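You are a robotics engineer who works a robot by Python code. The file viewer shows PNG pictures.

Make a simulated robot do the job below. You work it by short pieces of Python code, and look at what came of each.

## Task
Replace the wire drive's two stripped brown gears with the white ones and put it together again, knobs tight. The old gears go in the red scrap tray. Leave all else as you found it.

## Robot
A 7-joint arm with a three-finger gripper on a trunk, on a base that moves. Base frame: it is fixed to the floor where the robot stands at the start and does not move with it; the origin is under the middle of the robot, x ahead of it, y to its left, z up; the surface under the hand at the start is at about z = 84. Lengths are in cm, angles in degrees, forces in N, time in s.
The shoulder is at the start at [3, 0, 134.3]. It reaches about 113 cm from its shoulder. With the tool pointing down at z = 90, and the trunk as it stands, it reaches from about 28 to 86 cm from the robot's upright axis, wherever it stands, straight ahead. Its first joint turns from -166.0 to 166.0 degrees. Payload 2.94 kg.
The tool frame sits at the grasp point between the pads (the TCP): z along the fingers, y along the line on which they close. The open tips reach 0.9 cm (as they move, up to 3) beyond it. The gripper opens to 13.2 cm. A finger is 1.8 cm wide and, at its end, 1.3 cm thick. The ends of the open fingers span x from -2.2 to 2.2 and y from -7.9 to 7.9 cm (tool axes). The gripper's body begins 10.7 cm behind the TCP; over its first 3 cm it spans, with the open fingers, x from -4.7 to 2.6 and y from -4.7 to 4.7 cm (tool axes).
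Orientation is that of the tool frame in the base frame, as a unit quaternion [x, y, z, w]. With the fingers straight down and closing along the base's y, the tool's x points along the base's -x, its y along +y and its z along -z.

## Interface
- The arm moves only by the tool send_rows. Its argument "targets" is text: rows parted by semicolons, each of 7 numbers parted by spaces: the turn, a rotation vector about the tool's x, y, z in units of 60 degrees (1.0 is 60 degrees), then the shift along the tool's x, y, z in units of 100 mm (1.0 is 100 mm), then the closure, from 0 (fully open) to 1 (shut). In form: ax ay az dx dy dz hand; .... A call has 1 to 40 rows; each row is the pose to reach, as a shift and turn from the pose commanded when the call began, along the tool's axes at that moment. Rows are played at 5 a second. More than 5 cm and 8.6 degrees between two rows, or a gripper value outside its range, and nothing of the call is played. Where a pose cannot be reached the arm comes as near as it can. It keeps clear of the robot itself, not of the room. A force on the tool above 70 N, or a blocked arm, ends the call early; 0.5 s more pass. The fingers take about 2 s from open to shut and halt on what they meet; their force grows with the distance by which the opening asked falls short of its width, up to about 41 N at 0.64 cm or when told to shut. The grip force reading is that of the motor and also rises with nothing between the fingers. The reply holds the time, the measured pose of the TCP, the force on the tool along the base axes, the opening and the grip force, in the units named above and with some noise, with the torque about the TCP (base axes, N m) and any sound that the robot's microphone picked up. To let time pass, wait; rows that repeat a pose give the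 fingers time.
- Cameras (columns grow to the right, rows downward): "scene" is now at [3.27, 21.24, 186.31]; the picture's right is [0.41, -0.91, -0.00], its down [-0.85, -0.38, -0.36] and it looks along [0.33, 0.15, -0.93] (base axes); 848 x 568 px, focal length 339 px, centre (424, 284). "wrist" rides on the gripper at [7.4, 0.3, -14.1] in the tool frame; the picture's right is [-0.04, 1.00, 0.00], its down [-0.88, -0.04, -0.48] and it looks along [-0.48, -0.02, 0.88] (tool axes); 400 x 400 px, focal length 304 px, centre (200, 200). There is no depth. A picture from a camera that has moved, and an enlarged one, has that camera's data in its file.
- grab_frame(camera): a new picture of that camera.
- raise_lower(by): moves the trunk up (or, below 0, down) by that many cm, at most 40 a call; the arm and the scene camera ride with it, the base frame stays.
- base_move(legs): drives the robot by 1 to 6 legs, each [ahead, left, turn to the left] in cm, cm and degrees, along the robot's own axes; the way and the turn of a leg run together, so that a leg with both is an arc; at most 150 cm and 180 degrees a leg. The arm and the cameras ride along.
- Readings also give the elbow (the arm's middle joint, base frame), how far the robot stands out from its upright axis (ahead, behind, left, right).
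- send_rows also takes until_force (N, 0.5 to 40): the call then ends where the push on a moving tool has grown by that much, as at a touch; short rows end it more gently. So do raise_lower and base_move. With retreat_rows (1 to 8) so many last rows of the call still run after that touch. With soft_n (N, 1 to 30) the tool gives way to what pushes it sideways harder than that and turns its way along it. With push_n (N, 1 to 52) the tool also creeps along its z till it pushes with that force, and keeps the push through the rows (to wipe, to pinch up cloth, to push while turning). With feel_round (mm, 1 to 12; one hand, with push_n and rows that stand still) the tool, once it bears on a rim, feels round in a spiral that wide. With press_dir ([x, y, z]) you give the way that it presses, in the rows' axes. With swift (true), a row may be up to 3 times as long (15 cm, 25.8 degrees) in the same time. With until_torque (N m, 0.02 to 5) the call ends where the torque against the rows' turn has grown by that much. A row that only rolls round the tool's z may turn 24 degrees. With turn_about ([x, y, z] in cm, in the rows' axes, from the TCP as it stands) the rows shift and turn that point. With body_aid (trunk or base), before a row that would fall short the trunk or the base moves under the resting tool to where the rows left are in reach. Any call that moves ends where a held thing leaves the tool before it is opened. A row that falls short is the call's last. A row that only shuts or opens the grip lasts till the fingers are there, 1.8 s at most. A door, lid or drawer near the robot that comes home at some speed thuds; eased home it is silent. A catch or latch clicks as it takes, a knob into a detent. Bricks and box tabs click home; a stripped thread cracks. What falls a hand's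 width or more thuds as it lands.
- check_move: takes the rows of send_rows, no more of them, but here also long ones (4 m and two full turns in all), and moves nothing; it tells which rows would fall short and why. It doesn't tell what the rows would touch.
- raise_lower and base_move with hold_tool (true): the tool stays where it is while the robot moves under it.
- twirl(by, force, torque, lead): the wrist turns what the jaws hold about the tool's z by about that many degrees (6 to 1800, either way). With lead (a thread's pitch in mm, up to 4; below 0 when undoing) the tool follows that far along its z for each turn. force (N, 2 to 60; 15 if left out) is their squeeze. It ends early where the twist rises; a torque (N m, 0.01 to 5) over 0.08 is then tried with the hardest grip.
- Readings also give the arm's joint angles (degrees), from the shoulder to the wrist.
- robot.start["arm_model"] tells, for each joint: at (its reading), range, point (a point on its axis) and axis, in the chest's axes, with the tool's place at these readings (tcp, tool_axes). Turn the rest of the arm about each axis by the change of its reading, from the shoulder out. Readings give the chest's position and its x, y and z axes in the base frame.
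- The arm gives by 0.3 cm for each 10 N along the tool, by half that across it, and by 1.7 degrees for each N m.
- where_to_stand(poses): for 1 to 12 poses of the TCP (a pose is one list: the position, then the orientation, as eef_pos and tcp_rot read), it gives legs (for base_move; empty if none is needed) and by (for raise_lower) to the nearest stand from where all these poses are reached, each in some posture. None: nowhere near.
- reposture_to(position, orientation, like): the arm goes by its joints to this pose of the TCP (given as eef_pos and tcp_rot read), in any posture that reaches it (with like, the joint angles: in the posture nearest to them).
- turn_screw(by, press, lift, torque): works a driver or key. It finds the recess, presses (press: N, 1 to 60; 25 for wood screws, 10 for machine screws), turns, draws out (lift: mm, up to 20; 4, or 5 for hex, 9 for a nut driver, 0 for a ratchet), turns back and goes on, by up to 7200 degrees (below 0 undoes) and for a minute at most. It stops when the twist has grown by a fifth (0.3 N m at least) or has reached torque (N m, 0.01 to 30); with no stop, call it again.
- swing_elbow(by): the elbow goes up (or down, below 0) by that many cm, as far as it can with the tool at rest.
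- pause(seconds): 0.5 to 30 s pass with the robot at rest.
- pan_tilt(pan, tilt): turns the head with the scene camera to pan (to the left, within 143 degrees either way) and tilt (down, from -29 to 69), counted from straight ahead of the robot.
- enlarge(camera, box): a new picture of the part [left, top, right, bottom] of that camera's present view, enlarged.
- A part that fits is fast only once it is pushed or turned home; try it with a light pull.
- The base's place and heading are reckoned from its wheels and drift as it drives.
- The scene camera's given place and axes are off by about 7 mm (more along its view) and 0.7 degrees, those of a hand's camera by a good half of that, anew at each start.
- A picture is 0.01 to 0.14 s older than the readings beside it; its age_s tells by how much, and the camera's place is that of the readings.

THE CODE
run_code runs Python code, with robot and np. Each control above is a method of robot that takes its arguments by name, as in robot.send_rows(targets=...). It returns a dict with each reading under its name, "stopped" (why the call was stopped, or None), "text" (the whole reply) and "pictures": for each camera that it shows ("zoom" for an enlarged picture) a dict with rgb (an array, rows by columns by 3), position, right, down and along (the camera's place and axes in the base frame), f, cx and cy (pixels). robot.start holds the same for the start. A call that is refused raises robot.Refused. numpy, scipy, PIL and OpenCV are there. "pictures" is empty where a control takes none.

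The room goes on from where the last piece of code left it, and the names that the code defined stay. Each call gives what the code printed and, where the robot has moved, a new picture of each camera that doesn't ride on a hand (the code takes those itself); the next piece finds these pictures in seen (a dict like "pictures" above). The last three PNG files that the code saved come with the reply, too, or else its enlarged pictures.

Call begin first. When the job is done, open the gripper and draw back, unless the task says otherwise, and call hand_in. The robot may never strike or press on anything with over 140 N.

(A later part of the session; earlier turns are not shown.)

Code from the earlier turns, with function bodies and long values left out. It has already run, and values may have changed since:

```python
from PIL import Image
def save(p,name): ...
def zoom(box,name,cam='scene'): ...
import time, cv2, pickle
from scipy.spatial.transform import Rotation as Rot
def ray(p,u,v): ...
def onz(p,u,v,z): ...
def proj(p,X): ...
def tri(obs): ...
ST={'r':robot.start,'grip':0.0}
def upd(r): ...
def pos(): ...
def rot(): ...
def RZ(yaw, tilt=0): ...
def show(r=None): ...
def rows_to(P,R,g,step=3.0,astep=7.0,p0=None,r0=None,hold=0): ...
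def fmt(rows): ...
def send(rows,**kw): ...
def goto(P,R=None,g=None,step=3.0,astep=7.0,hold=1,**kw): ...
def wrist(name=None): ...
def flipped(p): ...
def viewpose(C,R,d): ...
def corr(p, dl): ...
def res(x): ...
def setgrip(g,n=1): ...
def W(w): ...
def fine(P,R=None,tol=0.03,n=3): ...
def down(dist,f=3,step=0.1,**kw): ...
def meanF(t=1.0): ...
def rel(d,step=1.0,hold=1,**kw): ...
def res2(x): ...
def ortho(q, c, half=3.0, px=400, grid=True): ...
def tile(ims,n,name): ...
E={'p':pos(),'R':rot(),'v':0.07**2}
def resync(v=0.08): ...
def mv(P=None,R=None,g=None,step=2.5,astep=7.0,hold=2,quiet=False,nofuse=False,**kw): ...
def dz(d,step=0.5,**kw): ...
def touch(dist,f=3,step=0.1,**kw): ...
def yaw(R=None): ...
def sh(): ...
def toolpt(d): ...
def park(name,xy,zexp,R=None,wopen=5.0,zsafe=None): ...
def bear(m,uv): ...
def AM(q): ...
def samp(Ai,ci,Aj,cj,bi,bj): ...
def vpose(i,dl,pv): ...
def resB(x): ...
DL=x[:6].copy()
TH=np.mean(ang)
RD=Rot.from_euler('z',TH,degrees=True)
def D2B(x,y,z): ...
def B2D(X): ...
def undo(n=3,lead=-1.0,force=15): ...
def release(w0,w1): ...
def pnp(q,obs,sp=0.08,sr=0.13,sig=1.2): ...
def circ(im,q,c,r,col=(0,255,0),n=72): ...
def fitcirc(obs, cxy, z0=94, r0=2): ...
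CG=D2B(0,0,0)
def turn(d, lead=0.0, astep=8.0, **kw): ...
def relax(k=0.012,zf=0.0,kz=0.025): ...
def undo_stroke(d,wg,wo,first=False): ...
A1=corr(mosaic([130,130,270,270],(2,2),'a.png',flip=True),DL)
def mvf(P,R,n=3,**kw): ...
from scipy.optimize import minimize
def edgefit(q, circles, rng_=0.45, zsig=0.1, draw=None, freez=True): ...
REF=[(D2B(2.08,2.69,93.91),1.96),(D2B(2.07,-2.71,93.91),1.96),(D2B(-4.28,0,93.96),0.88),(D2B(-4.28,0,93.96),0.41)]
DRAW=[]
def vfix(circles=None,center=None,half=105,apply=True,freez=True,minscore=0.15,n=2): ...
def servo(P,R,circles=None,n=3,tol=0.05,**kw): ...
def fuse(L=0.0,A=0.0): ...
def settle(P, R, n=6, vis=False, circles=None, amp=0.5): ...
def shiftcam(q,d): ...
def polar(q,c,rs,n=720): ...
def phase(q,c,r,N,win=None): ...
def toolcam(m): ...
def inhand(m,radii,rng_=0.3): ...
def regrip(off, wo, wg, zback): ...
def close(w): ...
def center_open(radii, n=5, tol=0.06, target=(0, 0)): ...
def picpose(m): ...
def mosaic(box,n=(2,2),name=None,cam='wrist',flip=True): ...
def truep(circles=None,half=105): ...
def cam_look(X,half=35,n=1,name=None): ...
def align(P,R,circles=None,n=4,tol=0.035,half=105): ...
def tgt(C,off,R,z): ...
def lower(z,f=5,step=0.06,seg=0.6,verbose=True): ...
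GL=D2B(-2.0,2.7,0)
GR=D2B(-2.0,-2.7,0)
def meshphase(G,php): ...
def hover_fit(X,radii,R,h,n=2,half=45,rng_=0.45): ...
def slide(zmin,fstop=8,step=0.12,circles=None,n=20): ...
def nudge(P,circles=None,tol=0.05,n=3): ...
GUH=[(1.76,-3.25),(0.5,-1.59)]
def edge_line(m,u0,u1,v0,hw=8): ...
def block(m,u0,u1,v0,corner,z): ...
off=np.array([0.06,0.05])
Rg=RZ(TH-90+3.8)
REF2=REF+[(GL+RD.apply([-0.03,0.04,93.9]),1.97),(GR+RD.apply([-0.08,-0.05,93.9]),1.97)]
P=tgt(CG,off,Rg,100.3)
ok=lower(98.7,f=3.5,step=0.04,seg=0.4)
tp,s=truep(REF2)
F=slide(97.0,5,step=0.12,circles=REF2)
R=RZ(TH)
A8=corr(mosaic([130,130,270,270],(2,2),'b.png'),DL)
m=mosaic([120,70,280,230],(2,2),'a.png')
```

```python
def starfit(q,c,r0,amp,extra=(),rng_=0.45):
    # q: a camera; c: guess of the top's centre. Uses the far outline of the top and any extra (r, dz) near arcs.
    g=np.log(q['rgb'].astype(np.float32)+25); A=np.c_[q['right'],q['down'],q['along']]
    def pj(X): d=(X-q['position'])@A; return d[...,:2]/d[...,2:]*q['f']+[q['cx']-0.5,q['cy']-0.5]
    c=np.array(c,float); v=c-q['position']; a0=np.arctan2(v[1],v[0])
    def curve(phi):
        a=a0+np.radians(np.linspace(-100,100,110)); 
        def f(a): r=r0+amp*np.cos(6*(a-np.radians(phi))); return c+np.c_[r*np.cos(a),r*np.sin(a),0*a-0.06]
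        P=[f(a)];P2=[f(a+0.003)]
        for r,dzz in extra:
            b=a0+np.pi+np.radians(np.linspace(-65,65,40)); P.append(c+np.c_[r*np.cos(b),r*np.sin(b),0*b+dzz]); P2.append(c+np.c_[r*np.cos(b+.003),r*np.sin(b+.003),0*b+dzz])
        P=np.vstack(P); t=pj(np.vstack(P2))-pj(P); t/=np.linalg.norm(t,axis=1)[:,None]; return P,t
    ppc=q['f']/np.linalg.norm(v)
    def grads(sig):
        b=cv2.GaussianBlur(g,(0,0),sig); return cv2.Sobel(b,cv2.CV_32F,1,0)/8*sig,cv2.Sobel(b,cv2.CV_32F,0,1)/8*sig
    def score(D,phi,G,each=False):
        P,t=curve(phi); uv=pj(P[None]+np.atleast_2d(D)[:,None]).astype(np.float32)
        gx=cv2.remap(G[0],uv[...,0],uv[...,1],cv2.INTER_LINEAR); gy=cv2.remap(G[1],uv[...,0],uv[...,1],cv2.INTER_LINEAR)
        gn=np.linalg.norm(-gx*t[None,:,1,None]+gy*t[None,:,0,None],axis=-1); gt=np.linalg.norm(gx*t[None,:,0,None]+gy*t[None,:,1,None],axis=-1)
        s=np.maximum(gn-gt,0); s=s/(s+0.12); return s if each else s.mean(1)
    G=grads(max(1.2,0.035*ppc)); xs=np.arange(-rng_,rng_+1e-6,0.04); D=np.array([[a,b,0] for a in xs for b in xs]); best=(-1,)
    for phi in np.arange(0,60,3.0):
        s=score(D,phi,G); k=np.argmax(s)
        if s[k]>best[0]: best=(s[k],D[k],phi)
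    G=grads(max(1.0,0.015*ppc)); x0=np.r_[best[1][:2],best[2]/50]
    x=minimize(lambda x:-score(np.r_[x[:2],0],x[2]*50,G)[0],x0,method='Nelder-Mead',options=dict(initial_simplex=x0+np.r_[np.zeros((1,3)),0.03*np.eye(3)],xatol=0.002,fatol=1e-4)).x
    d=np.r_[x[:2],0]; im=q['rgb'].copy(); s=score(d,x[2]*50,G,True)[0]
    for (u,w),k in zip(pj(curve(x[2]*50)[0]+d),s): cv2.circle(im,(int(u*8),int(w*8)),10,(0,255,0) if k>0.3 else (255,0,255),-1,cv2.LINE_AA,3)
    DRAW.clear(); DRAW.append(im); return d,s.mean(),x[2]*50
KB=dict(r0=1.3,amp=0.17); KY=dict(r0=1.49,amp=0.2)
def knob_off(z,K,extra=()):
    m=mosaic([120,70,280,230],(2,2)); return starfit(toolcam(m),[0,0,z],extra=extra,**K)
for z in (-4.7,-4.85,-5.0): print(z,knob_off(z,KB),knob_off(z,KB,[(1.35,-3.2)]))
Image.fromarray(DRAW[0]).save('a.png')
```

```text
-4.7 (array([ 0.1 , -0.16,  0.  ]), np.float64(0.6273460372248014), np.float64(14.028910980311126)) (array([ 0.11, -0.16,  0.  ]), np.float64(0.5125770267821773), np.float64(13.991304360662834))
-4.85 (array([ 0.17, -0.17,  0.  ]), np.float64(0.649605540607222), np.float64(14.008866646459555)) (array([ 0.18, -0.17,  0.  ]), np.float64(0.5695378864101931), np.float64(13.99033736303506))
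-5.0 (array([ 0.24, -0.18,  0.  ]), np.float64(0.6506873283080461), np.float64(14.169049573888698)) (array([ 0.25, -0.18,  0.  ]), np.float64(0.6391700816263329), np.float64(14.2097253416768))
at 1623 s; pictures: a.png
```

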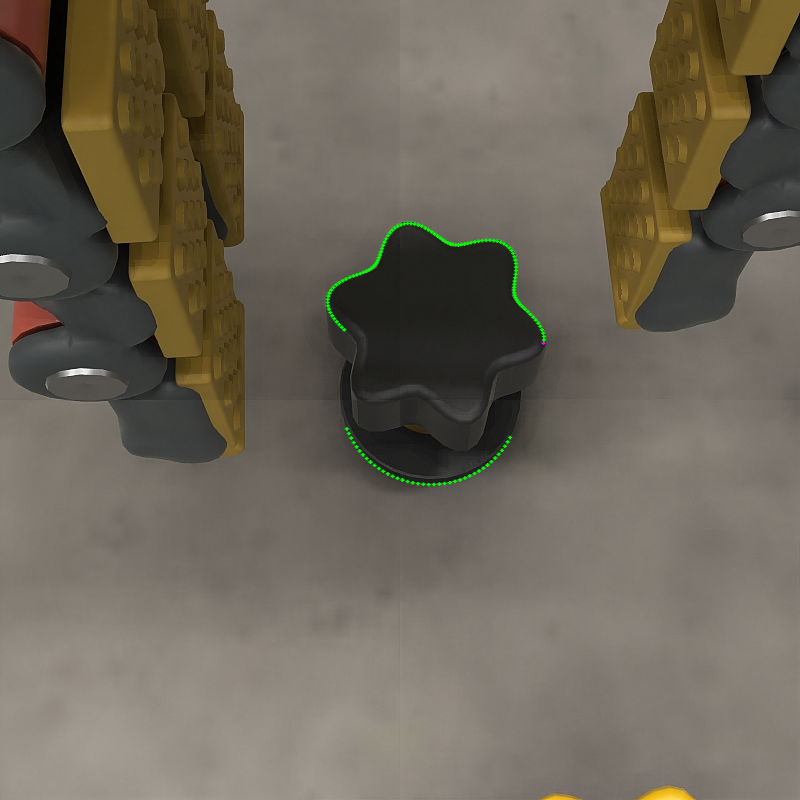

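```python
def pick_knob(xy,ztop,zg,K,w,extra=(),R=None):
    R=R or RZ(0)
    for i in range(2):
        d,s,phi=knob_off(ztop-E['p'][2],K,extra); print('  hover',d,'%.2f'%s); assert s>0.3
        mv(E['p']+Rot.from_euler('z',yaw(),degrees=True).apply(d-[0.04,0.02,0])*[1,1,0]+[0,0,-0.4],R,nofuse=True)
    r=mv([*E['p'][:2],zg],R,step=0.15,until_force=3,nofuse=True); assert not r['stopped']
    for i in range(5):
        d,s,phi=knob_off(ztop-zg,K,extra); e=d-[0.04,0.02,0]; print('  open',d,'%.2f'%s)
        if abs(e[0])<0.05 and abs(e[1])<0.12: break
        mv(E['p']+0.6*Rot.from_euler('z',yaw(),degrees=True).apply(e)*[1,1,0],nofuse=True)
    close(w); sh(); dz(3,0.3)
    for dd in (0.2,0.1,0,-0.1,-0.2): print(ztop-zg+dd,knob_off(ztop-zg+dd,K,extra))
    d,s,phi=knob_off(ztop-zg,K,extra); return d
EXB=[(1.35,-3.15)]
off=pick_knob((59.5,32),87.12,89.22,KB,2.8,EXB); Image.fromarray(DRAW[0]).save('a.png')
Rk=RZ(125)
mv([59.5,32,107]); mv([60,18,107],RZ(60)); mv([*GR[:2],107],Rk); mv(tgt(GR,off,Rk,102),Rk)
REF3=REF+[(CG+[0,0,94.34],1.76)]
align(tgt(GR,off,Rk,100.8),Rk,REF3); Image.fromarray(DRAW[0]).save('b.png')
```

```text
hover [ 0.21 -0.17  0.  ] 0.64
  hover [ 0.05 -0.06  0.  ] 0.63
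  open [-0.05  0.06  0.  ] 0.58
  open [-0.04  0.07  0.  ] 0.59
  open [0.13 0.03 0.  ] 0.61
  open [0.07 0.06 0.  ] 0.60
t 1633.0 pos [59.47, 31.7, 89.17] yaw/pitch/roll [ 0.1 -0.  -0.1] F [0.6, 0.3, 0.1] T [0.0, 0.0, 0.05] w 2.76 ff 38.8 stop None
   est [59.59 31.74 89.22] yaw 0.0
-1.8999999999999944 (array([-0.02, -0.  ,  0.  ]), np.float64(0.5401440619872395), np.float64(15.207738964455487))
-1.9999999999999942 (array([0.02, 0.  , 0.  ]), np.float64(0.6317418236147211), np.float64(14.714472066478132))
-2.0999999999999943 (array([0.07, 0.  , 0.  ]), np.float64(0.681643853621275), np.float64(14.563942998295754))
-2.1999999999999944 (array([ 0.12, -0.  ,  0.  ]), np.float64(0.6705328614447551), np.float64(14.66002578164494))
-2.2999999999999945 (array([ 0.15, -0.  ,  0.  ]), np.float64(0.5973619072804606), np.float64(14.244622772970345))
  align err [ 0.09 -0.08  0.09] score 0.46
  align err [-0.06 -0.02 -0.06] score 0.46
  align err [-0.03 -0.04 -0.02] score 0.45
  align err [-0.09  0.03  0.16] score 0.44
at 1651 s; pictures: scene, a.png, b.png
```

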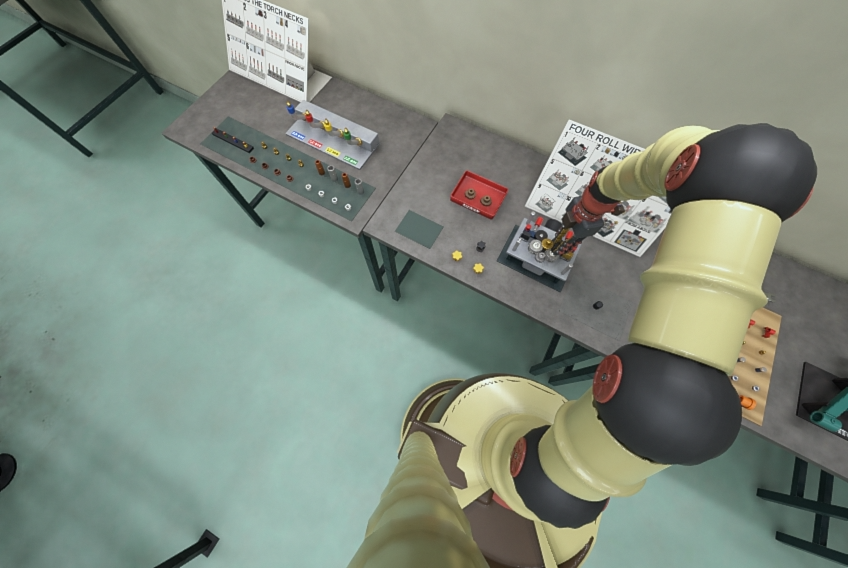

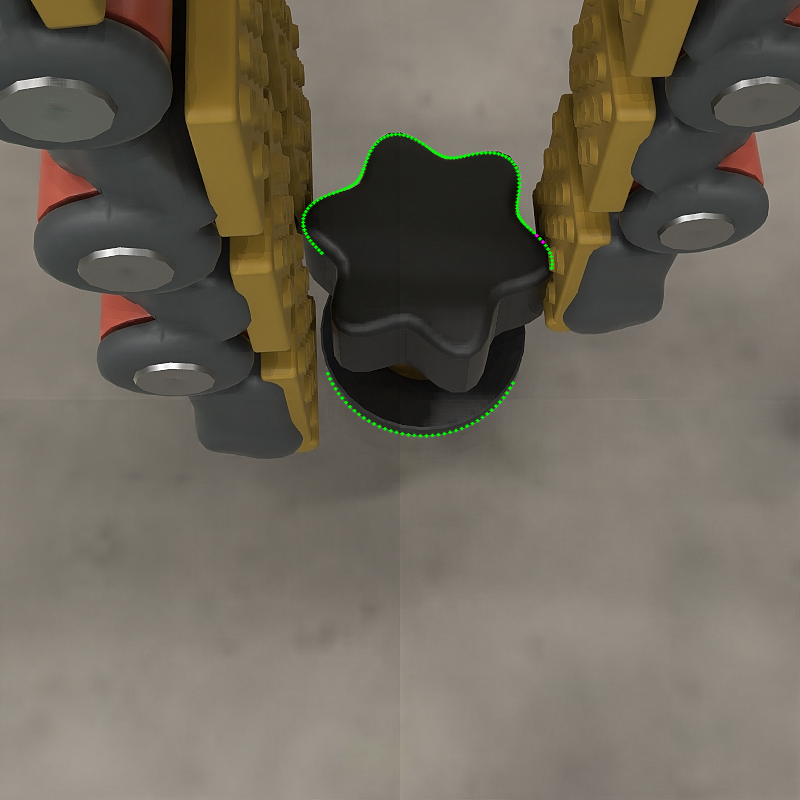

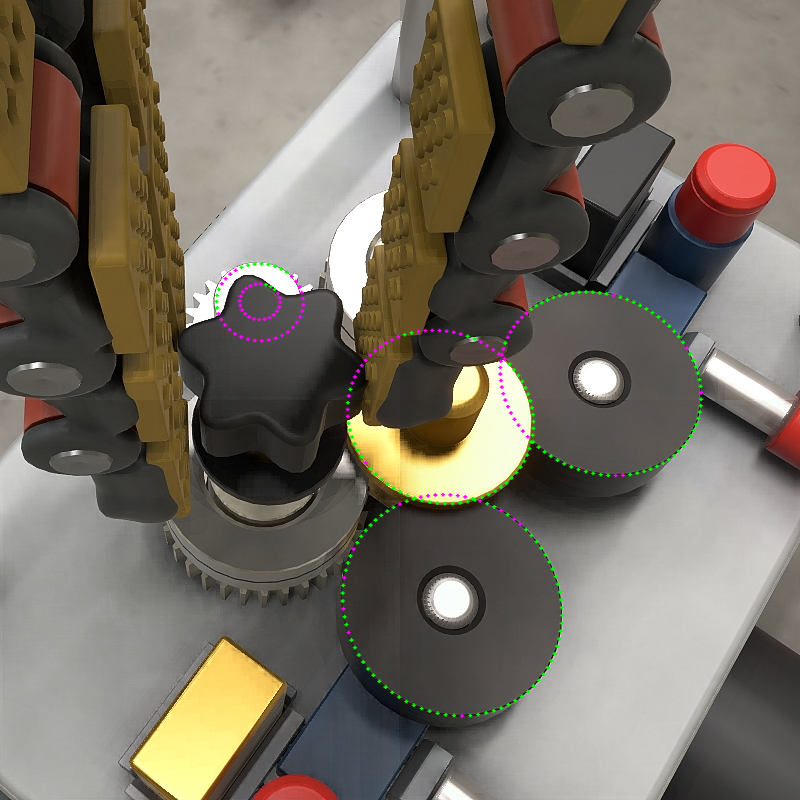

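```python
P=tgt(GR,off,Rk,100.45)
ok=lower(100.5,f=3); nudge(P,REF3)
F=slide(99.2,3.0,step=0.1,circles=REF3); print(F,P)
mosaic([120,70,280,230],(2,2),'b.png');
```

```text
z 100.50 meas [ 61.65   2.61 100.56] F [-0.5, -0.3, 0.9] T [0.03, -0.01, 0.03]  []
  err [ 0.08 -0.   -0.01] 0.47
  err [ 0.    0.06 -0.14] 0.46
  err [ 0.07 -0.02 -0.08] 0.47
100.31 [ 61.61   2.64 100.34] 0.46 [0.6, 0.5, -0.5] [-0.01, 0.0, 0.02]
100.21 [ 61.62   2.57 100.25] 0.48 [0.1, -0.1, -0.4] [-0.02, -0.02, -0.01]
100.11 [ 61.66   2.63 100.15] 0.47 [-1.9, 1.2, 2.0] [0.03, 0.09, 0.01]
100.01 [ 61.65   2.63 100.12] 0.48 [-1.5, 1.8, 4.1] [0.1, 0.07, 0.05]
[-1.5  3.1  3.5] [ 61.66   2.7  100.45]
at 1660 s; pictures: scene, b.png
```

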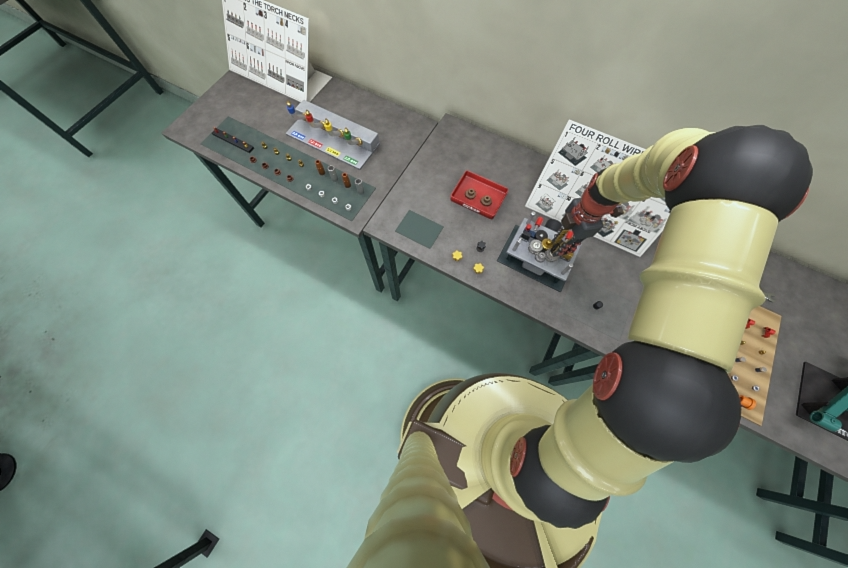

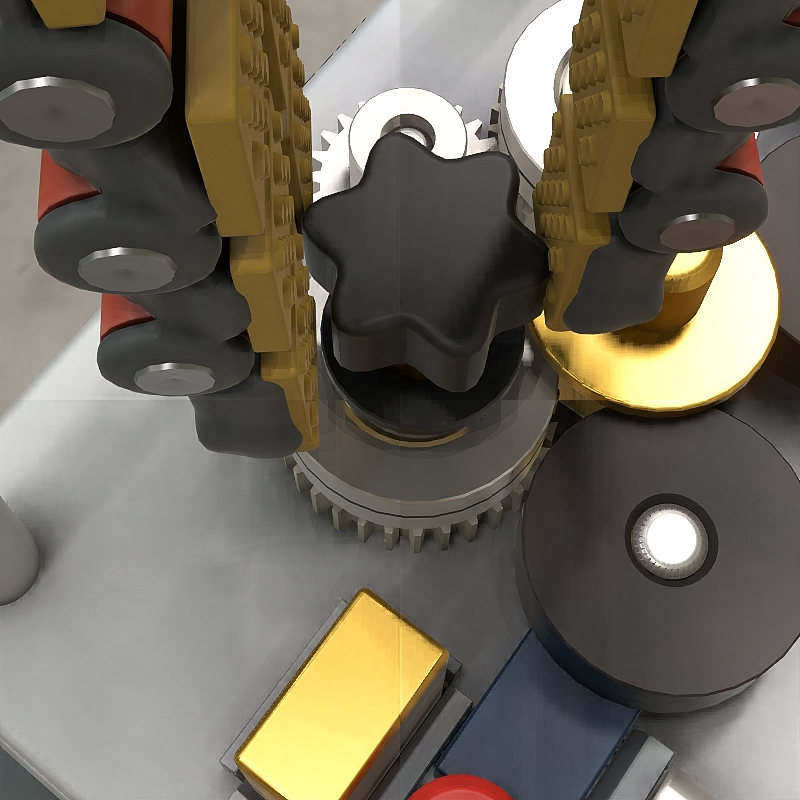

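```python
mv(E['p']+[-0.04,0.08,0.0],nofuse=True); print(meanF(0.5),truep(REF3))
F=slide(99.2,4.5,step=0.1,circles=REF3); print(F,P)
mosaic([120,70,280,230],(1,1),'b.png');
```

```text
(array([-0.3, -0.3, -0.5]), array([ 0.03,  0.  , -0.03])) (array([61.56,  2.77, 99.83]), np.float64(0.4696807668991265))
99.91 [61.59  2.74 99.9 ] 0.47 [0.0, -0.4, -0.2] [-0.01, 0.0, 0.0]
99.81 [61.59  2.8  99.63] 0.47 [-0.2, 0.4, -0.9] [-0.05, 0.02, -0.02]
99.71 [61.54  2.78 99.52] 0.48 [0.8, -1.7, -1.8] [0.01, 0.02, -0.02]
99.61 [61.57  2.7  99.61] 0.49 [-0.9, 0.2, -0.1] [-0.02, 0.03, -0.05]
99.51 [61.56  2.71 99.62] 0.49 [0.9, -0.8, 2.3] [-0.02, 0.11, -0.02]
99.41 [61.56  2.7  99.61] 0.49 [0.7, 2.0, 3.6] [-0.01, 0.04, 0.0]
99.31 [61.57  2.72 99.61] 0.49 [-2.1, -0.7, 9.7] [-0.06, 0.12, 0.0]
[-1.3 -1.8  9.6] [ 61.66   2.7  100.45]
at 1672 s; pictures: scene, b.png
```

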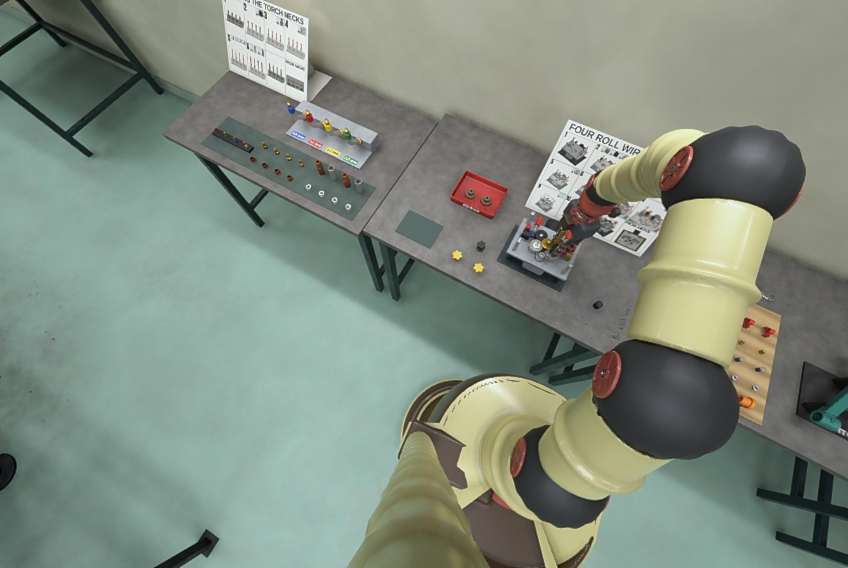

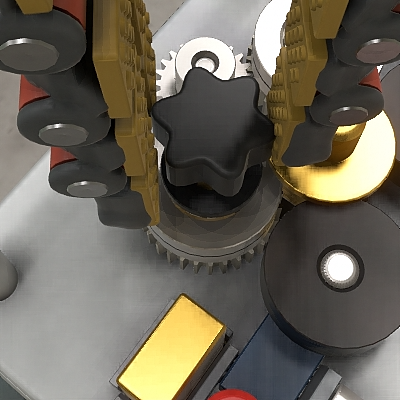

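```python
mv(E['p']+[0,0,0.12],nofuse=True); print(meanF(0.5))
def do_stroke(d,nseg=4,ut=0.15,astep=6.0):
    tot=0
    for k in range(nseg):
        r=turn(-d/nseg,0.1,astep=astep,until_torque=ut,hold=2); tot+=r['turned']
        print('  yaw %.0f'%yaw(),'z %.2f'%E['p'][2],r['force'],r['torque'],r['stopped'] or '',[l for l in r['text'].split('\n') if 'sound' in l.lower() or 'heard' in l.lower()])
        if r['stopped']: return tot,True
    return tot,False
def pulltest(h=0.45):
    z=E['p'][2]; F0,_=meanF(0.5); r=mv(E['p']+[0,0,h],step=0.06,until_force=9,nofuse=True,quiet=True); F1,_=meanF(0.5); print('  pull',F0,F1,'stop' if r['stopped'] else '','%.2f'%(E['p'][2]-z))
    mv([*E['p'][:2],z],nofuse=True); return F1[2]<-3 or bool(r['stopped'])
print(do_stroke(260)); print(pulltest()); print(truep(REF3)); sh()
```

```text
(array([-2.1, -1.3,  6.1]), array([-0.07,  0.1 ,  0.02]))
  yaw 60 z 99.41 [0.2, -1.8, 4.5] [0.01, 0.18, 0.03]  []
  yaw -5 z 99.39 [0.1, -0.8, 3.8] [0.05, 0.02, 0.06]  []
  yaw -70 z 99.38 [1.1, -0.5, 3.6] [0.01, 0.02, 0.0]  []
  yaw -135 z 99.36 [-1.4, -1.4, 5.9] [-0.04, -0.01, 0.07]  []
(-260.0, False)
  pull [-1.2 -2.   4.4] [ 3.2 -1.4 -7.5]  0.45
True
(array([61.53,  2.8 , 99.44]), np.float64(0.5704086865412689))
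t 1687.7 pos [61.45, 2.87, 99.32] yaw/pitch/roll [-134.8   -0.2   -0.3] F [1.1, -0.5, 2.6] T [-0.04, 0.02, 0.01] w 2.76 ff 38.2 stop None
   est [61.48  2.79 99.36] yaw -135.0
at 1688 s; pictures: scene, 2737_zoom.png, 2738_zoom.png, 2739_zoom.png
```

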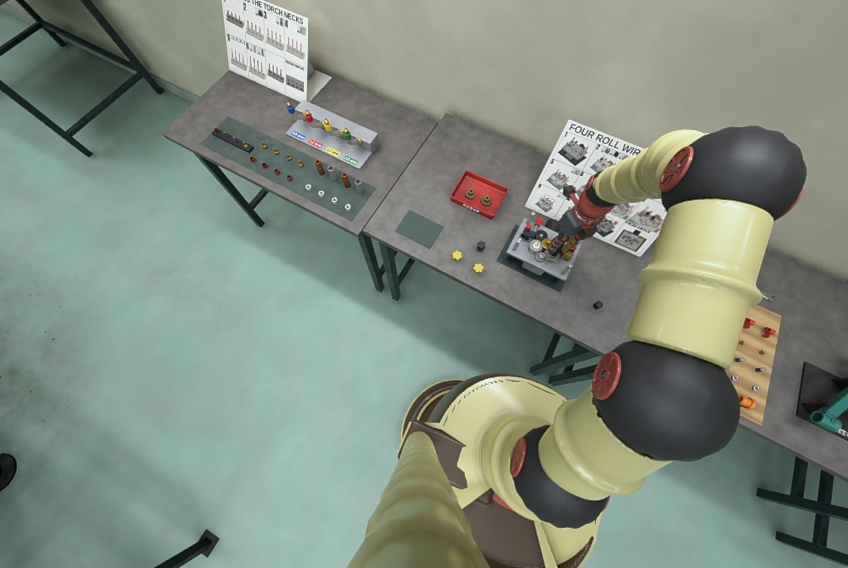

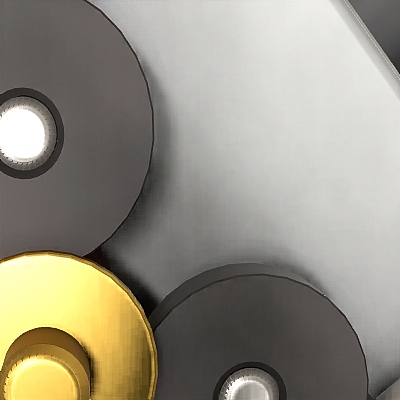

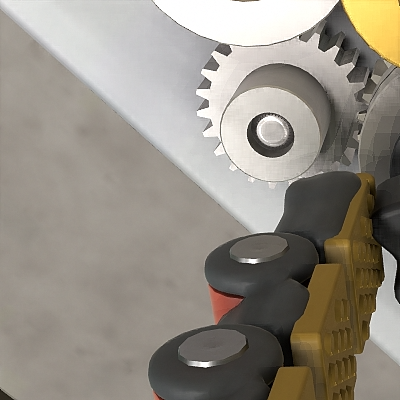

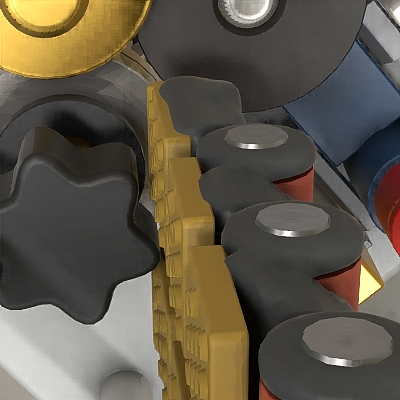

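```python
def back(yw,wo,wg):
    setgrip(W(wo),2); d=yw-yaw(); d=d%360 if d<-5 else d
    turn(d,0,astep=20); setgrip(W(wg),3)
mv(E['p']+[0.03,-0.01,0.15],nofuse=True); TOT=260
for i in range(6):
    back(125,3.6,2.3)
    t,stop=do_stroke(260,ut=0.12,astep=5); TOT-=t
    if stop: break
print(TOT); print(meanF(),truep(REF3)); sh()
mosaic([120,70,280,230],(1,1),'b.png');
```

```text
yaw 60 z 99.49 [-1.4, 2.2, 2.3] [0.03, -0.02, 0.03]  []
  yaw -5 z 99.47 [2.4, -3.5, 1.9] [0.0, -0.06, 0.04]  []
  yaw -70 z 99.45 [-1.1, -2.6, 2.2] [-0.05, -0.02, 0.04]  []
  yaw -135 z 99.44 [-3.4, -0.8, 3.8] [-0.05, 0.12, 0.01]  []
  yaw 60 z 99.42 [-2.3, -2.6, 1.5] [-0.03, -0.01, -0.01]  []
  yaw -5 z 99.40 [-2.0, -1.7, 1.5] [-0.08, 0.1, -0.01]  []
  yaw -70 z 99.38 [-4.0, -0.5, 3.1] [-0.06, 0.21, 0.04]  []
  yaw -135 z 99.36 [-1.7, -0.4, 0.3] [-0.03, 0.09, 0.03]  []
  yaw 60 z 99.35 [-2.4, -2.6, -0.5] [-0.03, -0.06, 0.03]  []
  yaw -5 z 99.33 [-1.1, -2.2, 0.0] [-0.01, 0.05, 0.04]  []
  yaw -70 z 99.31 [-1.0, -2.1, -0.6] [-0.16, 0.14, 0.04]  []
  yaw -135 z 99.29 [-1.5, -2.1, -0.5] [-0.05, 0.12, 0.01]  []
  yaw 60 z 99.27 [0.4, -3.0, 0.5] [-0.02, 0.12, 0.0]  []
  yaw -5 z 99.26 [-0.3, -2.6, 0.2] [-0.09, 0.09, 0.03]  []
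  yaw -70 z 99.24 [-1.8, -1.6, 1.7] [0.0, -0.01, 0.0]  []
  yaw -135 z 99.22 [-1.9, -2.4, 0.8] [0.02, -0.01, 0.03]  []
  yaw 60 z 99.20 [-0.7, -1.5, 0.5] [0.0, -0.02, -0.03]  []
  yaw 1 z 99.18 [-2.3, -3.7, 0.9] [-0.04, 0.02, -0.16] stopped in row 13: the torque grew by the amount asked; the commanded pose is now the measured one []
1423.9684715915753
(array([-1.4, -2.6, -0.2]), array([ 0.  ,  0.04, -0.12])) (array([61.5 ,  2.76, 99.03]), np.float64(0.3614632477825798))
t 1775.1 pos [61.39, 2.73, 98.95] yaw/pitch/roll [ 1.   0.2 -0.2] F [-1.4, -2.6, -0.2] T [0.0, 0.04, -0.12] w 2.82 ff 23.2 stop None
   est [61.51  2.78 99.18] yaw 1.0
at 1775 s; pictures: scene, b.png
```

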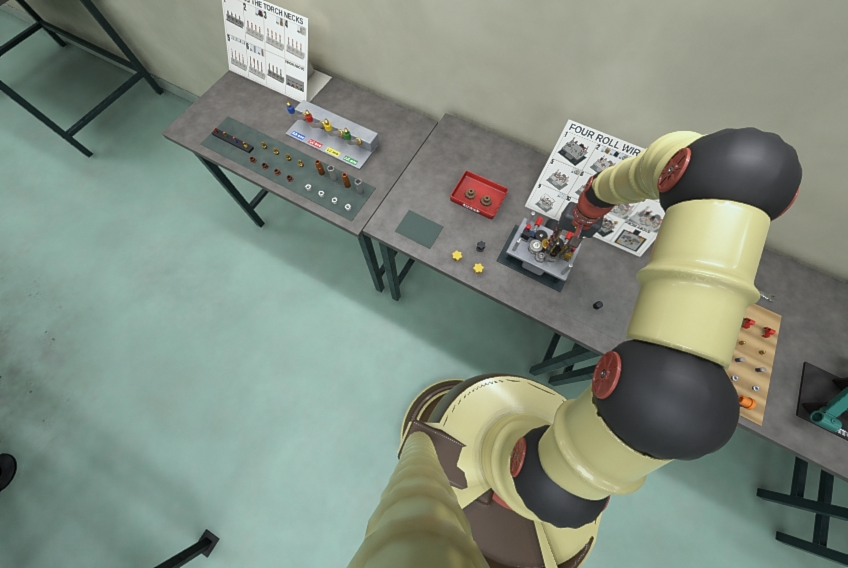

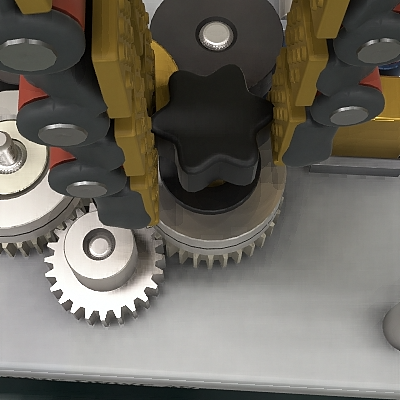

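```python
setgrip(W(3.6),2); resync(); mv(E['p']+[0,0,0.35],nofuse=True); turn(-60,0,astep=15)
tp,s=truep(REF3); print(tp,s); E['p']=tp.copy(); mv([*(GR[:2]+[-0.04,0.02]),99.3],RZ(yaw()),nofuse=True)
def knob_angle(C,ztop,K):
    q=cam_look(np.r_[C[:2],ztop],45,1); d,s,phi=starfit(q,np.r_[C[:2],ztop],**K); return round(float(phi),1),round(float(s),2),d.round(2)
print(knob_angle(GR,97.15,KB))
setgrip(W(3.1),2); setgrip(1.0,3); print(relax()); print(meanF(0.5))
def tighten(C,ztop,K,tmax=0.35,n=14,step=1.5):
    for i in range(n):
        r=turn(-step,0,astep=0.75,hold=2); F,T=meanF(0.5)
        print('  yaw %.1f meas %.1f'%(yaw(),yaw(rot())),F,T,'knob',knob_angle(C,ztop,K),ST['r']['grip_width'],[l for l in r['text'].split('\n') if 'sound' in l.lower() or 'heard' in l.lower()])
        if T[2]>tmax: return True
    return False
print(tighten(GR,97.15,KB,0.3)); Image.fromarray(DRAW[0]).save('a.png')
```

```text
[61.57  2.81 99.33] 0.46485839058853234
(36.2, 0.53, array([ 0.01, -0.14,  0.  ]))
[ 0.8 -2.5  0.1]
(array([-0.6, -3.5, -0.6]), array([-0.04,  0.03, -0.07]))
  yaw -59.9 meas -60.0 [ 1.8 -1.1  0.2] [-0.07  0.12  0.17] knob (35.4, 0.5, array([-0.17,  0.04,  0.  ])) 2.78 []
  yaw -61.4 meas -61.1 [-1.1 -2.7 -0.2] [-0.01  0.    0.11] knob (34.3, 0.52, array([ 0.01, -0.  ,  0.  ])) 2.78 []
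  yaw -62.9 meas -62.8 [-0.2 -2.2 -0.4] [-0.11  0.19  0.17] knob (32.5, 0.55, array([-0.03,  0.03,  0.  ])) 2.78 []
  yaw -64.4 meas -63.9 [-1.6 -2.4  0. ] [-0.11  0.17  0.14] knob (31.2, 0.56, array([-0.14, -0.06,  0.  ])) 2.78 []
  yaw -65.9 meas -65.5 [1.8 0.4 0.2] [-0.07  0.14  0.16] knob (29.6, 0.55, array([-0.07, -0.02,  0.  ])) 2.78 []
  yaw -67.4 meas -67.0 [ 0.8 -2.   0.1] [-0.11  0.15  0.25] knob (28.2, 0.53, array([0.03, 0.19, 0.  ])) 2.78 []
  yaw -68.9 meas -68.6 [-1.6 -3.2  0.5] [-0.1   0.13  0.18] knob (26.6, 0.52, array([-0.11, -0.13,  0.  ])) 2.78 []
  yaw -70.4 meas -70.0 [-1.8 -2.  -0.4] [-0.13  0.17  0.24] knob (25.1, 0.53, array([-0.14, -0.09,  0.  ])) 2.78 []
  yaw -71.9 meas -71.9 [-2.3 -2.6  0.5] [ 0.02 -0.03  0.26] knob (23.2, 0.53, array([-0.1 ,  0.21,  0.  ])) 2.78 []
  yaw -73.4 meas -73.2 [-2.1 -2.3  1. ] [0.01 0.   0.25] knob (22.2, 0.53, array([0.  , 0.15, 0.  ])) 2.78 []
  yaw -74.9 meas -74.6 [-1.3 -2.8 -1.1] [ 0.   -0.03  0.25] knob (20.5, 0.55, array([-0.01, -0.01,  0.  ])) 2.78 []
  yaw -76.4 meas -75.8 [-1.8 -2.8  0.8] [ 0.02 -0.01  0.37] knob (19.6, 0.58, array([-0.08, -0.12,  0.  ])) 2.78 []
True
at 1800 s; pictures: scene, a.png
```

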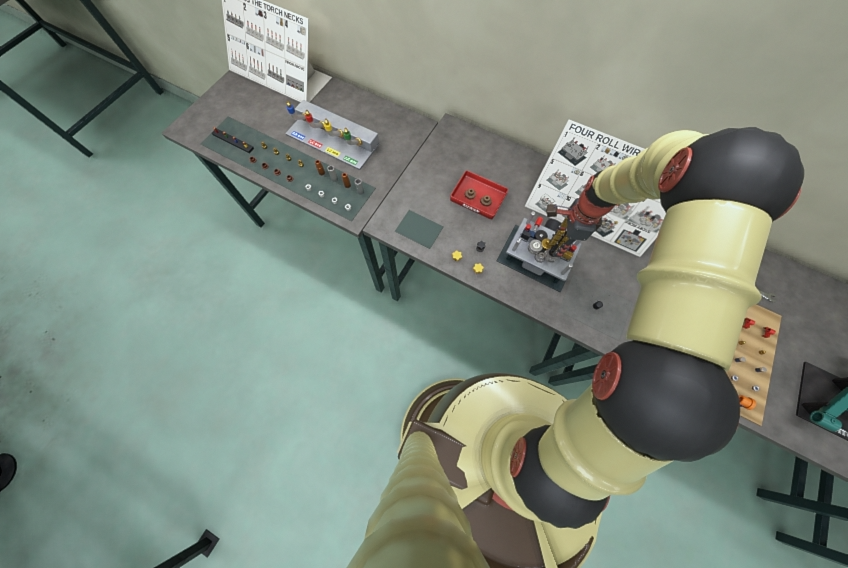

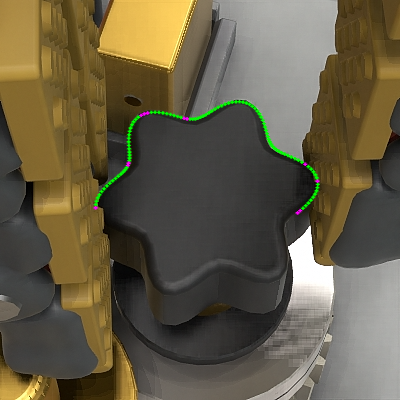

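```python
print(tighten(GR,97.15,KB,0.44,n=10,step=1.2)); print(meanF(1.0))
setgrip(W(3.6),2); print(knob_angle(GR,97.15,KB)); dz(3,0.3); print(knob_angle(GR,97.15,KB)); sh()
Image.fromarray(DRAW[0]).save('a.png')
```

```text
yaw -77.6 meas -76.9 [-1.7  0.1  0.7] [ 0.02 -0.09  0.48] knob (19.6, 0.54, array([0.04, 0.09, 0.  ])) 2.72 []
True
(array([-3.1, -1.2,  0. ]), array([ 0.01, -0.07,  0.45]))
(19.7, 0.6, array([-0.03,  0.07,  0.  ]))
(19.4, 0.61, array([-0.04,  0.06,  0.  ]))
t 1805.9 pos [61.32, 2.76, 102.38] yaw/pitch/roll [-78.1   0.1   0.2] F [0.1, 0.1, 0.2] T [0.01, 0.0, 0.02] w 3.66 ff 0.0 stop None
   est [ 61.48   2.74 102.34] yaw -77.7
at 1806 s; pictures: scene, a.png
```

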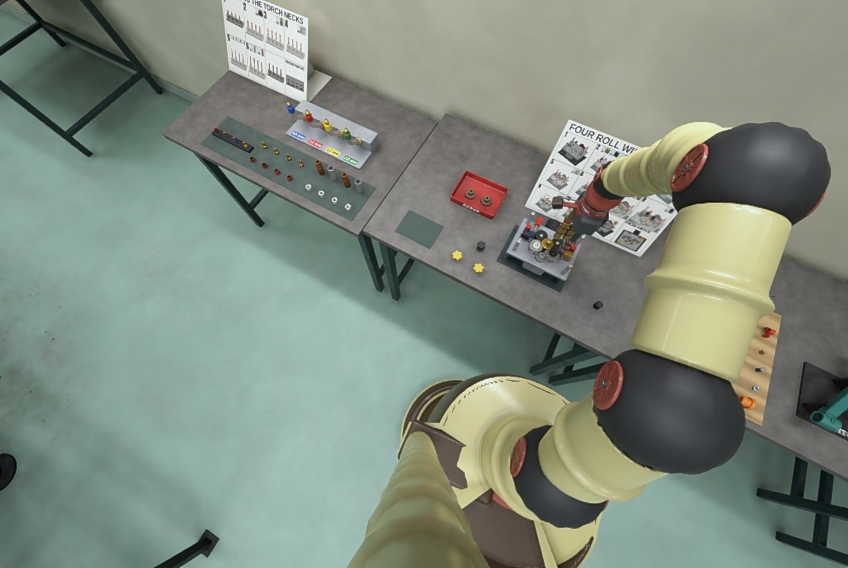

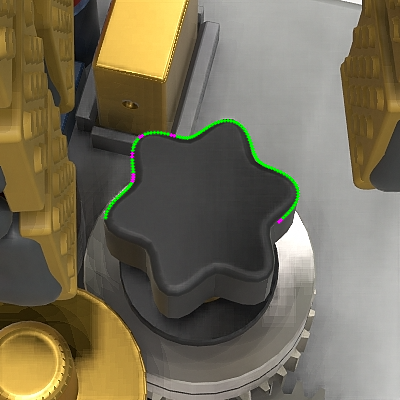

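```python
dz(5,1.5); mv([59,24,107],RZ(0)); setgrip(W(4.4),2); mv([59,24,92.2],RZ(0))
off=pick_knob((59,24),87.12,89.25,KB,2.8,EXB); Image.fromarray(DRAW[0]).save('a.png')
Rk=RZ(110)
mv([59,24,107]); mv([*GL[:2],107],Rk); mv(tgt(GL,off,Rk,102),Rk)
P=tgt(GL+[-0.02,0.01,0],off*0.5,Rk,100.8)
align(P,Rk,REF3); Image.fromarray(DRAW[0]).save('b.png')
ok=lower(100.5,f=3); nudge(P,REF3)
F=slide(99.2,3.5,step=0.1,circles=REF3); print(F,P)
```

```text
hover [-0.02 -0.13  0.  ] 0.62
  hover [0.09 0.03 0.  ] 0.62
  open [-0.03  0.03  0.  ] 0.55
  open [-0.03  0.04  0.  ] 0.55
  open [0.04 0.02 0.  ] 0.57
t 1823.6 pos [58.95, 24.03, 89.18] yaw/pitch/roll [ 0.  -0.1 -0. ] F [0.0, -0.2, 0.4] T [-0.04, -0.05, -0.02] w 2.82 ff 38.3 stop None
   est [58.97 24.01 89.25] yaw 0.0
-1.9299999999999955 (array([-0.04,  0.03,  0.  ]), np.float64(0.5210138114674342), np.float64(21.393844242558174))
-2.0299999999999954 (array([-0.  ,  0.02,  0.  ]), np.float64(0.6079303228255112), np.float64(21.26930272367744))
-2.1299999999999955 (array([0.05, 0.02, 0.  ]), np.float64(0.6459917313803731), np.float64(21.366176905802885))
-2.2299999999999955 (array([0.09, 0.01, 0.  ]), np.float64(0.626585952980183), np.float64(21.706768228262742))
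-2.3299999999999956 (array([0.13, 0.  , 0.  ]), np.float64(0.5719117657166993), np.float64(21.830212731860804))
  align err [ 0.03 -0.06  0.03] score 0.61
  align err [ 0.11  0.09 -0.09] score 0.62
  align err [-0.03 -0.04 -0.08] score 0.61
  align err [0.1  0.05 0.09] score 0.60
  z 100.50 meas [ 61.98   8.15 100.51] F [-0.5, -0.8, -0.3] T [-0.02, -0.01, -0.01]  []
  err [-0.1  -0.02 -0.41] 0.61
  err [-0.07  0.02 -0.31] 0.59
  err [ 0.01  0.06 -0.44] 0.62
100.31 [ 62.12   8.09 100.31] 0.61 [0.0, 0.7, 0.5] [0.01, 0.01, -0.02]
100.21 [ 62.05   8.13 100.2 ] 0.61 [0.2, -0.2, -0.2] [0.01, 0.01, 0.0]
100.11 [ 62.14   8.11 100.12] 0.61 [-0.1, -0.1, -0.3] [0.04, -0.03, 0.01]
100.01 [ 62.1    8.13 100.  ] 0.60 [-2.3, -0.7, 2.0] [0.04, 0.07, -0.03]
99.91 [ 62.11   8.13 100.01] 0.61 [-2.2, 0.0, 2.1] [0.03, 0.15, 0.02]
99.81 [62.02  8.14 99.81] 0.60 [-0.3, 0.0, -0.8] [-0.01, 0.0, -0.04]
99.71 [62.07  8.17 99.64] 0.60 [-0.8, -1.3, -0.1] [-0.01, 0.06, -0.01]
99.61 [62.05  8.11 99.59] 0.60 [-0.6, 0.6, -0.8] [0.03, 0.03, -0.01]
99.51 [62.05  8.15 99.6 ] 0.60 [0.3, 0.3, -0.4] [0.0, 0.04, 0.03]
99.41 [62.03  8.16 99.48] 0.59 [-1.8, 1.8, 1.8] [0.0, 0.05, 0.0]
99.31 [62.03  8.16 99.48] 0.59 [-2.3, 2.3, 4.4] [0.0, 0.05, -0.02]
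[-2.   2.5  4.2] [ 62.06   8.12 100.8 ]
at 1859 s; pictures: scene, a.png, b.png
```

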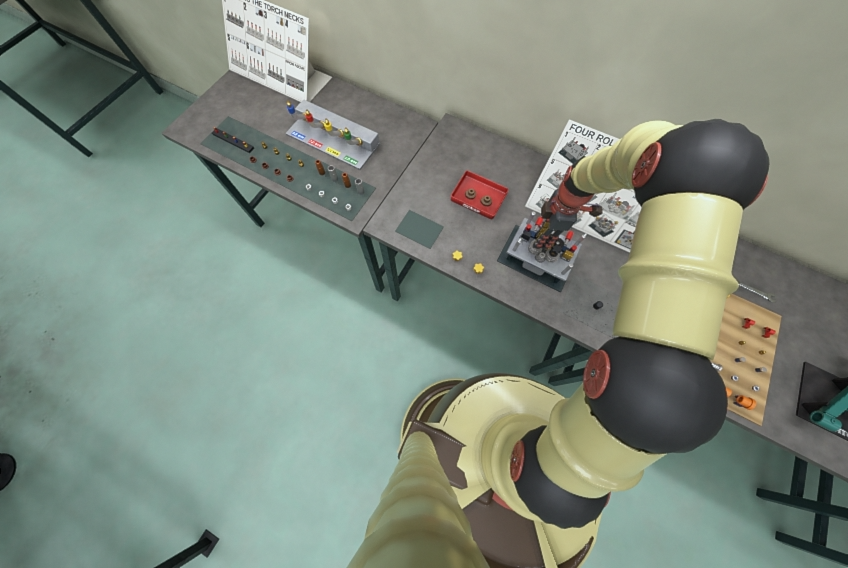

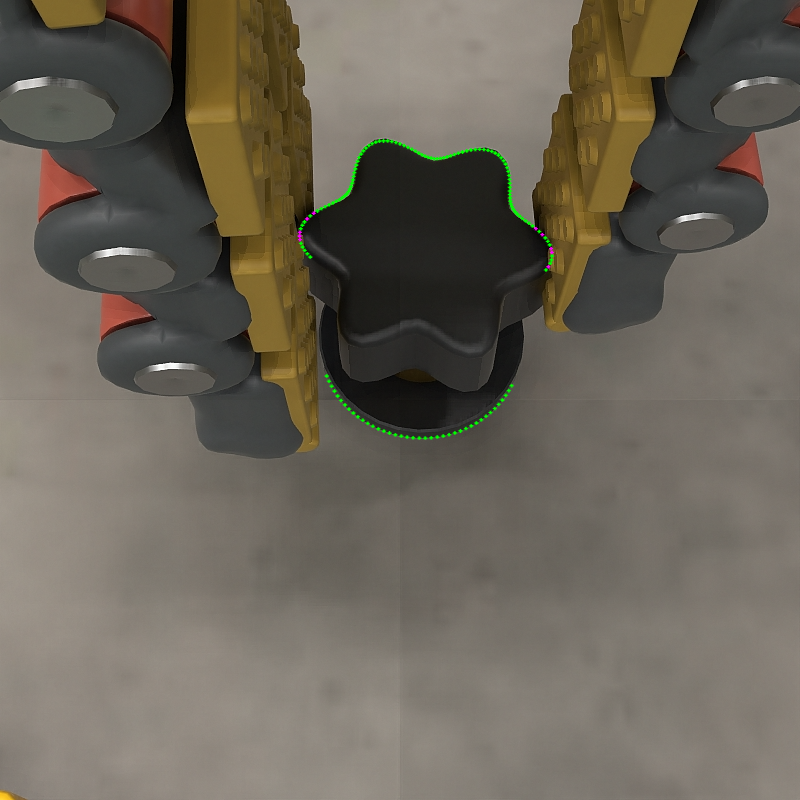

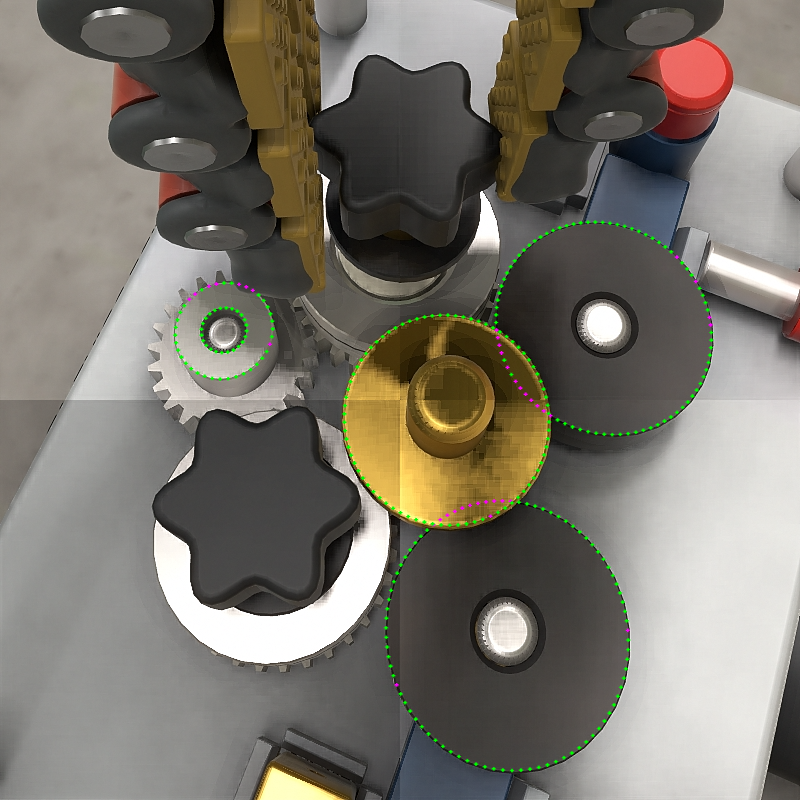

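```python
mv(E['p']+[-0.02,0.02,0],nofuse=True)
print(do_stroke(230)); ok=pulltest(); print(ok,truep(REF3))
assert ok
setgrip(W(3.6),2); mv(E['p']+[0,0,0.42],nofuse=True); TOT=230
for i in range(7):
    back(110,3.6,2.3)
    t,stop=do_stroke(230,nseg=3,ut=0.12,astep=5); TOT-=t
    if stop: break
print(TOT); print(meanF(),truep(REF3)); sh()
mosaic([120,70,280,230],(1,1),'b.png');
```

```text
yaw 52 z 99.29 [-0.9, -0.3, 4.2] [0.04, 0.02, 0.02]  []
  yaw -5 z 99.28 [-0.2, -4.4, 6.8] [0.03, 0.04, 0.04]  []
  yaw -63 z 99.26 [-2.4, -4.3, 7.8] [0.04, -0.03, 0.02]  []
  yaw -120 z 99.25 [-1.7, -5.4, 5.9] [-0.11, 0.15, 0.02]  []
(-230.0, False)
  pull [-3.4 -4.8  7.5] [ 0.5 -2.5 -6. ]  0.45
True (array([61.96,  8.14, 99.46]), np.float64(0.35118247337162456))
  yaw 33 z 99.64 [1.0, -3.0, -0.4] [0.01, 0.0, 0.01]  []
  yaw -43 z 99.62 [0.5, -2.2, 0.3] [-0.11, -0.06, 0.03]  []
  yaw -120 z 99.60 [1.9, -2.1, 0.4] [-0.01, 0.12, -0.01]  []
  yaw 33 z 99.58 [3.2, -1.0, -0.6] [0.06, -0.04, 0.04]  []
  yaw -43 z 99.56 [0.0, -3.2, 1.9] [0.03, -0.07, -0.01]  []
  yaw -120 z 99.54 [0.1, -2.6, 2.4] [-0.04, 0.02, -0.01]  []
  yaw 33 z 99.52 [3.4, 0.1, 0.7] [0.05, 0.0, 0.0]  []
  yaw -43 z 99.50 [5.2, -6.4, 0.8] [-0.2, -0.1, 0.06]  []
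  yaw -120 z 99.47 [-1.4, -4.3, 3.1] [-0.08, 0.15, 0.0]  []
  yaw 33 z 99.45 [4.0, -4.6, 1.5] [0.08, -0.01, 0.03]  []
  yaw -43 z 99.43 [1.0, -3.5, 0.1] [-0.02, -0.07, 0.0]  []
  yaw -120 z 99.41 [2.8, -1.4, 0.0] [0.01, -0.02, 0.03]  []
  yaw 33 z 99.39 [1.7, -0.1, 1.1] [0.02, -0.08, -0.01]  []
  yaw -43 z 99.37 [3.3, -3.9, 1.6] [-0.17, -0.05, 0.03]  []
  yaw -120 z 99.35 [1.8, -5.3, 0.5] [-0.04, -0.04, 0.03]  []
  yaw 64 z 99.33 [1.8, -1.4, -0.1] [-0.01, -0.01, -0.15] stopped in row 11: the torque grew by the amount asked; the commanded pose is now the measured one []
1426.2443670404953
(array([ 0.4, -2.4,  0.3]), array([-0.02,  0.  , -0.14])) (array([62.05,  8.13, 99.31]), np.float64(0.5200468111807098))
t 1970.1 pos [62.01, 8.24, 99.4] yaw/pitch/roll [64.   0.2 -0.1] F [0.4, -2.4, 0.3] T [-0.02, 0.0, -0.14] w 2.77 ff 22.4 stop None
   est [62.04  8.15 99.33] yaw 63.8
at 1970 s; pictures: scene, b.png
```

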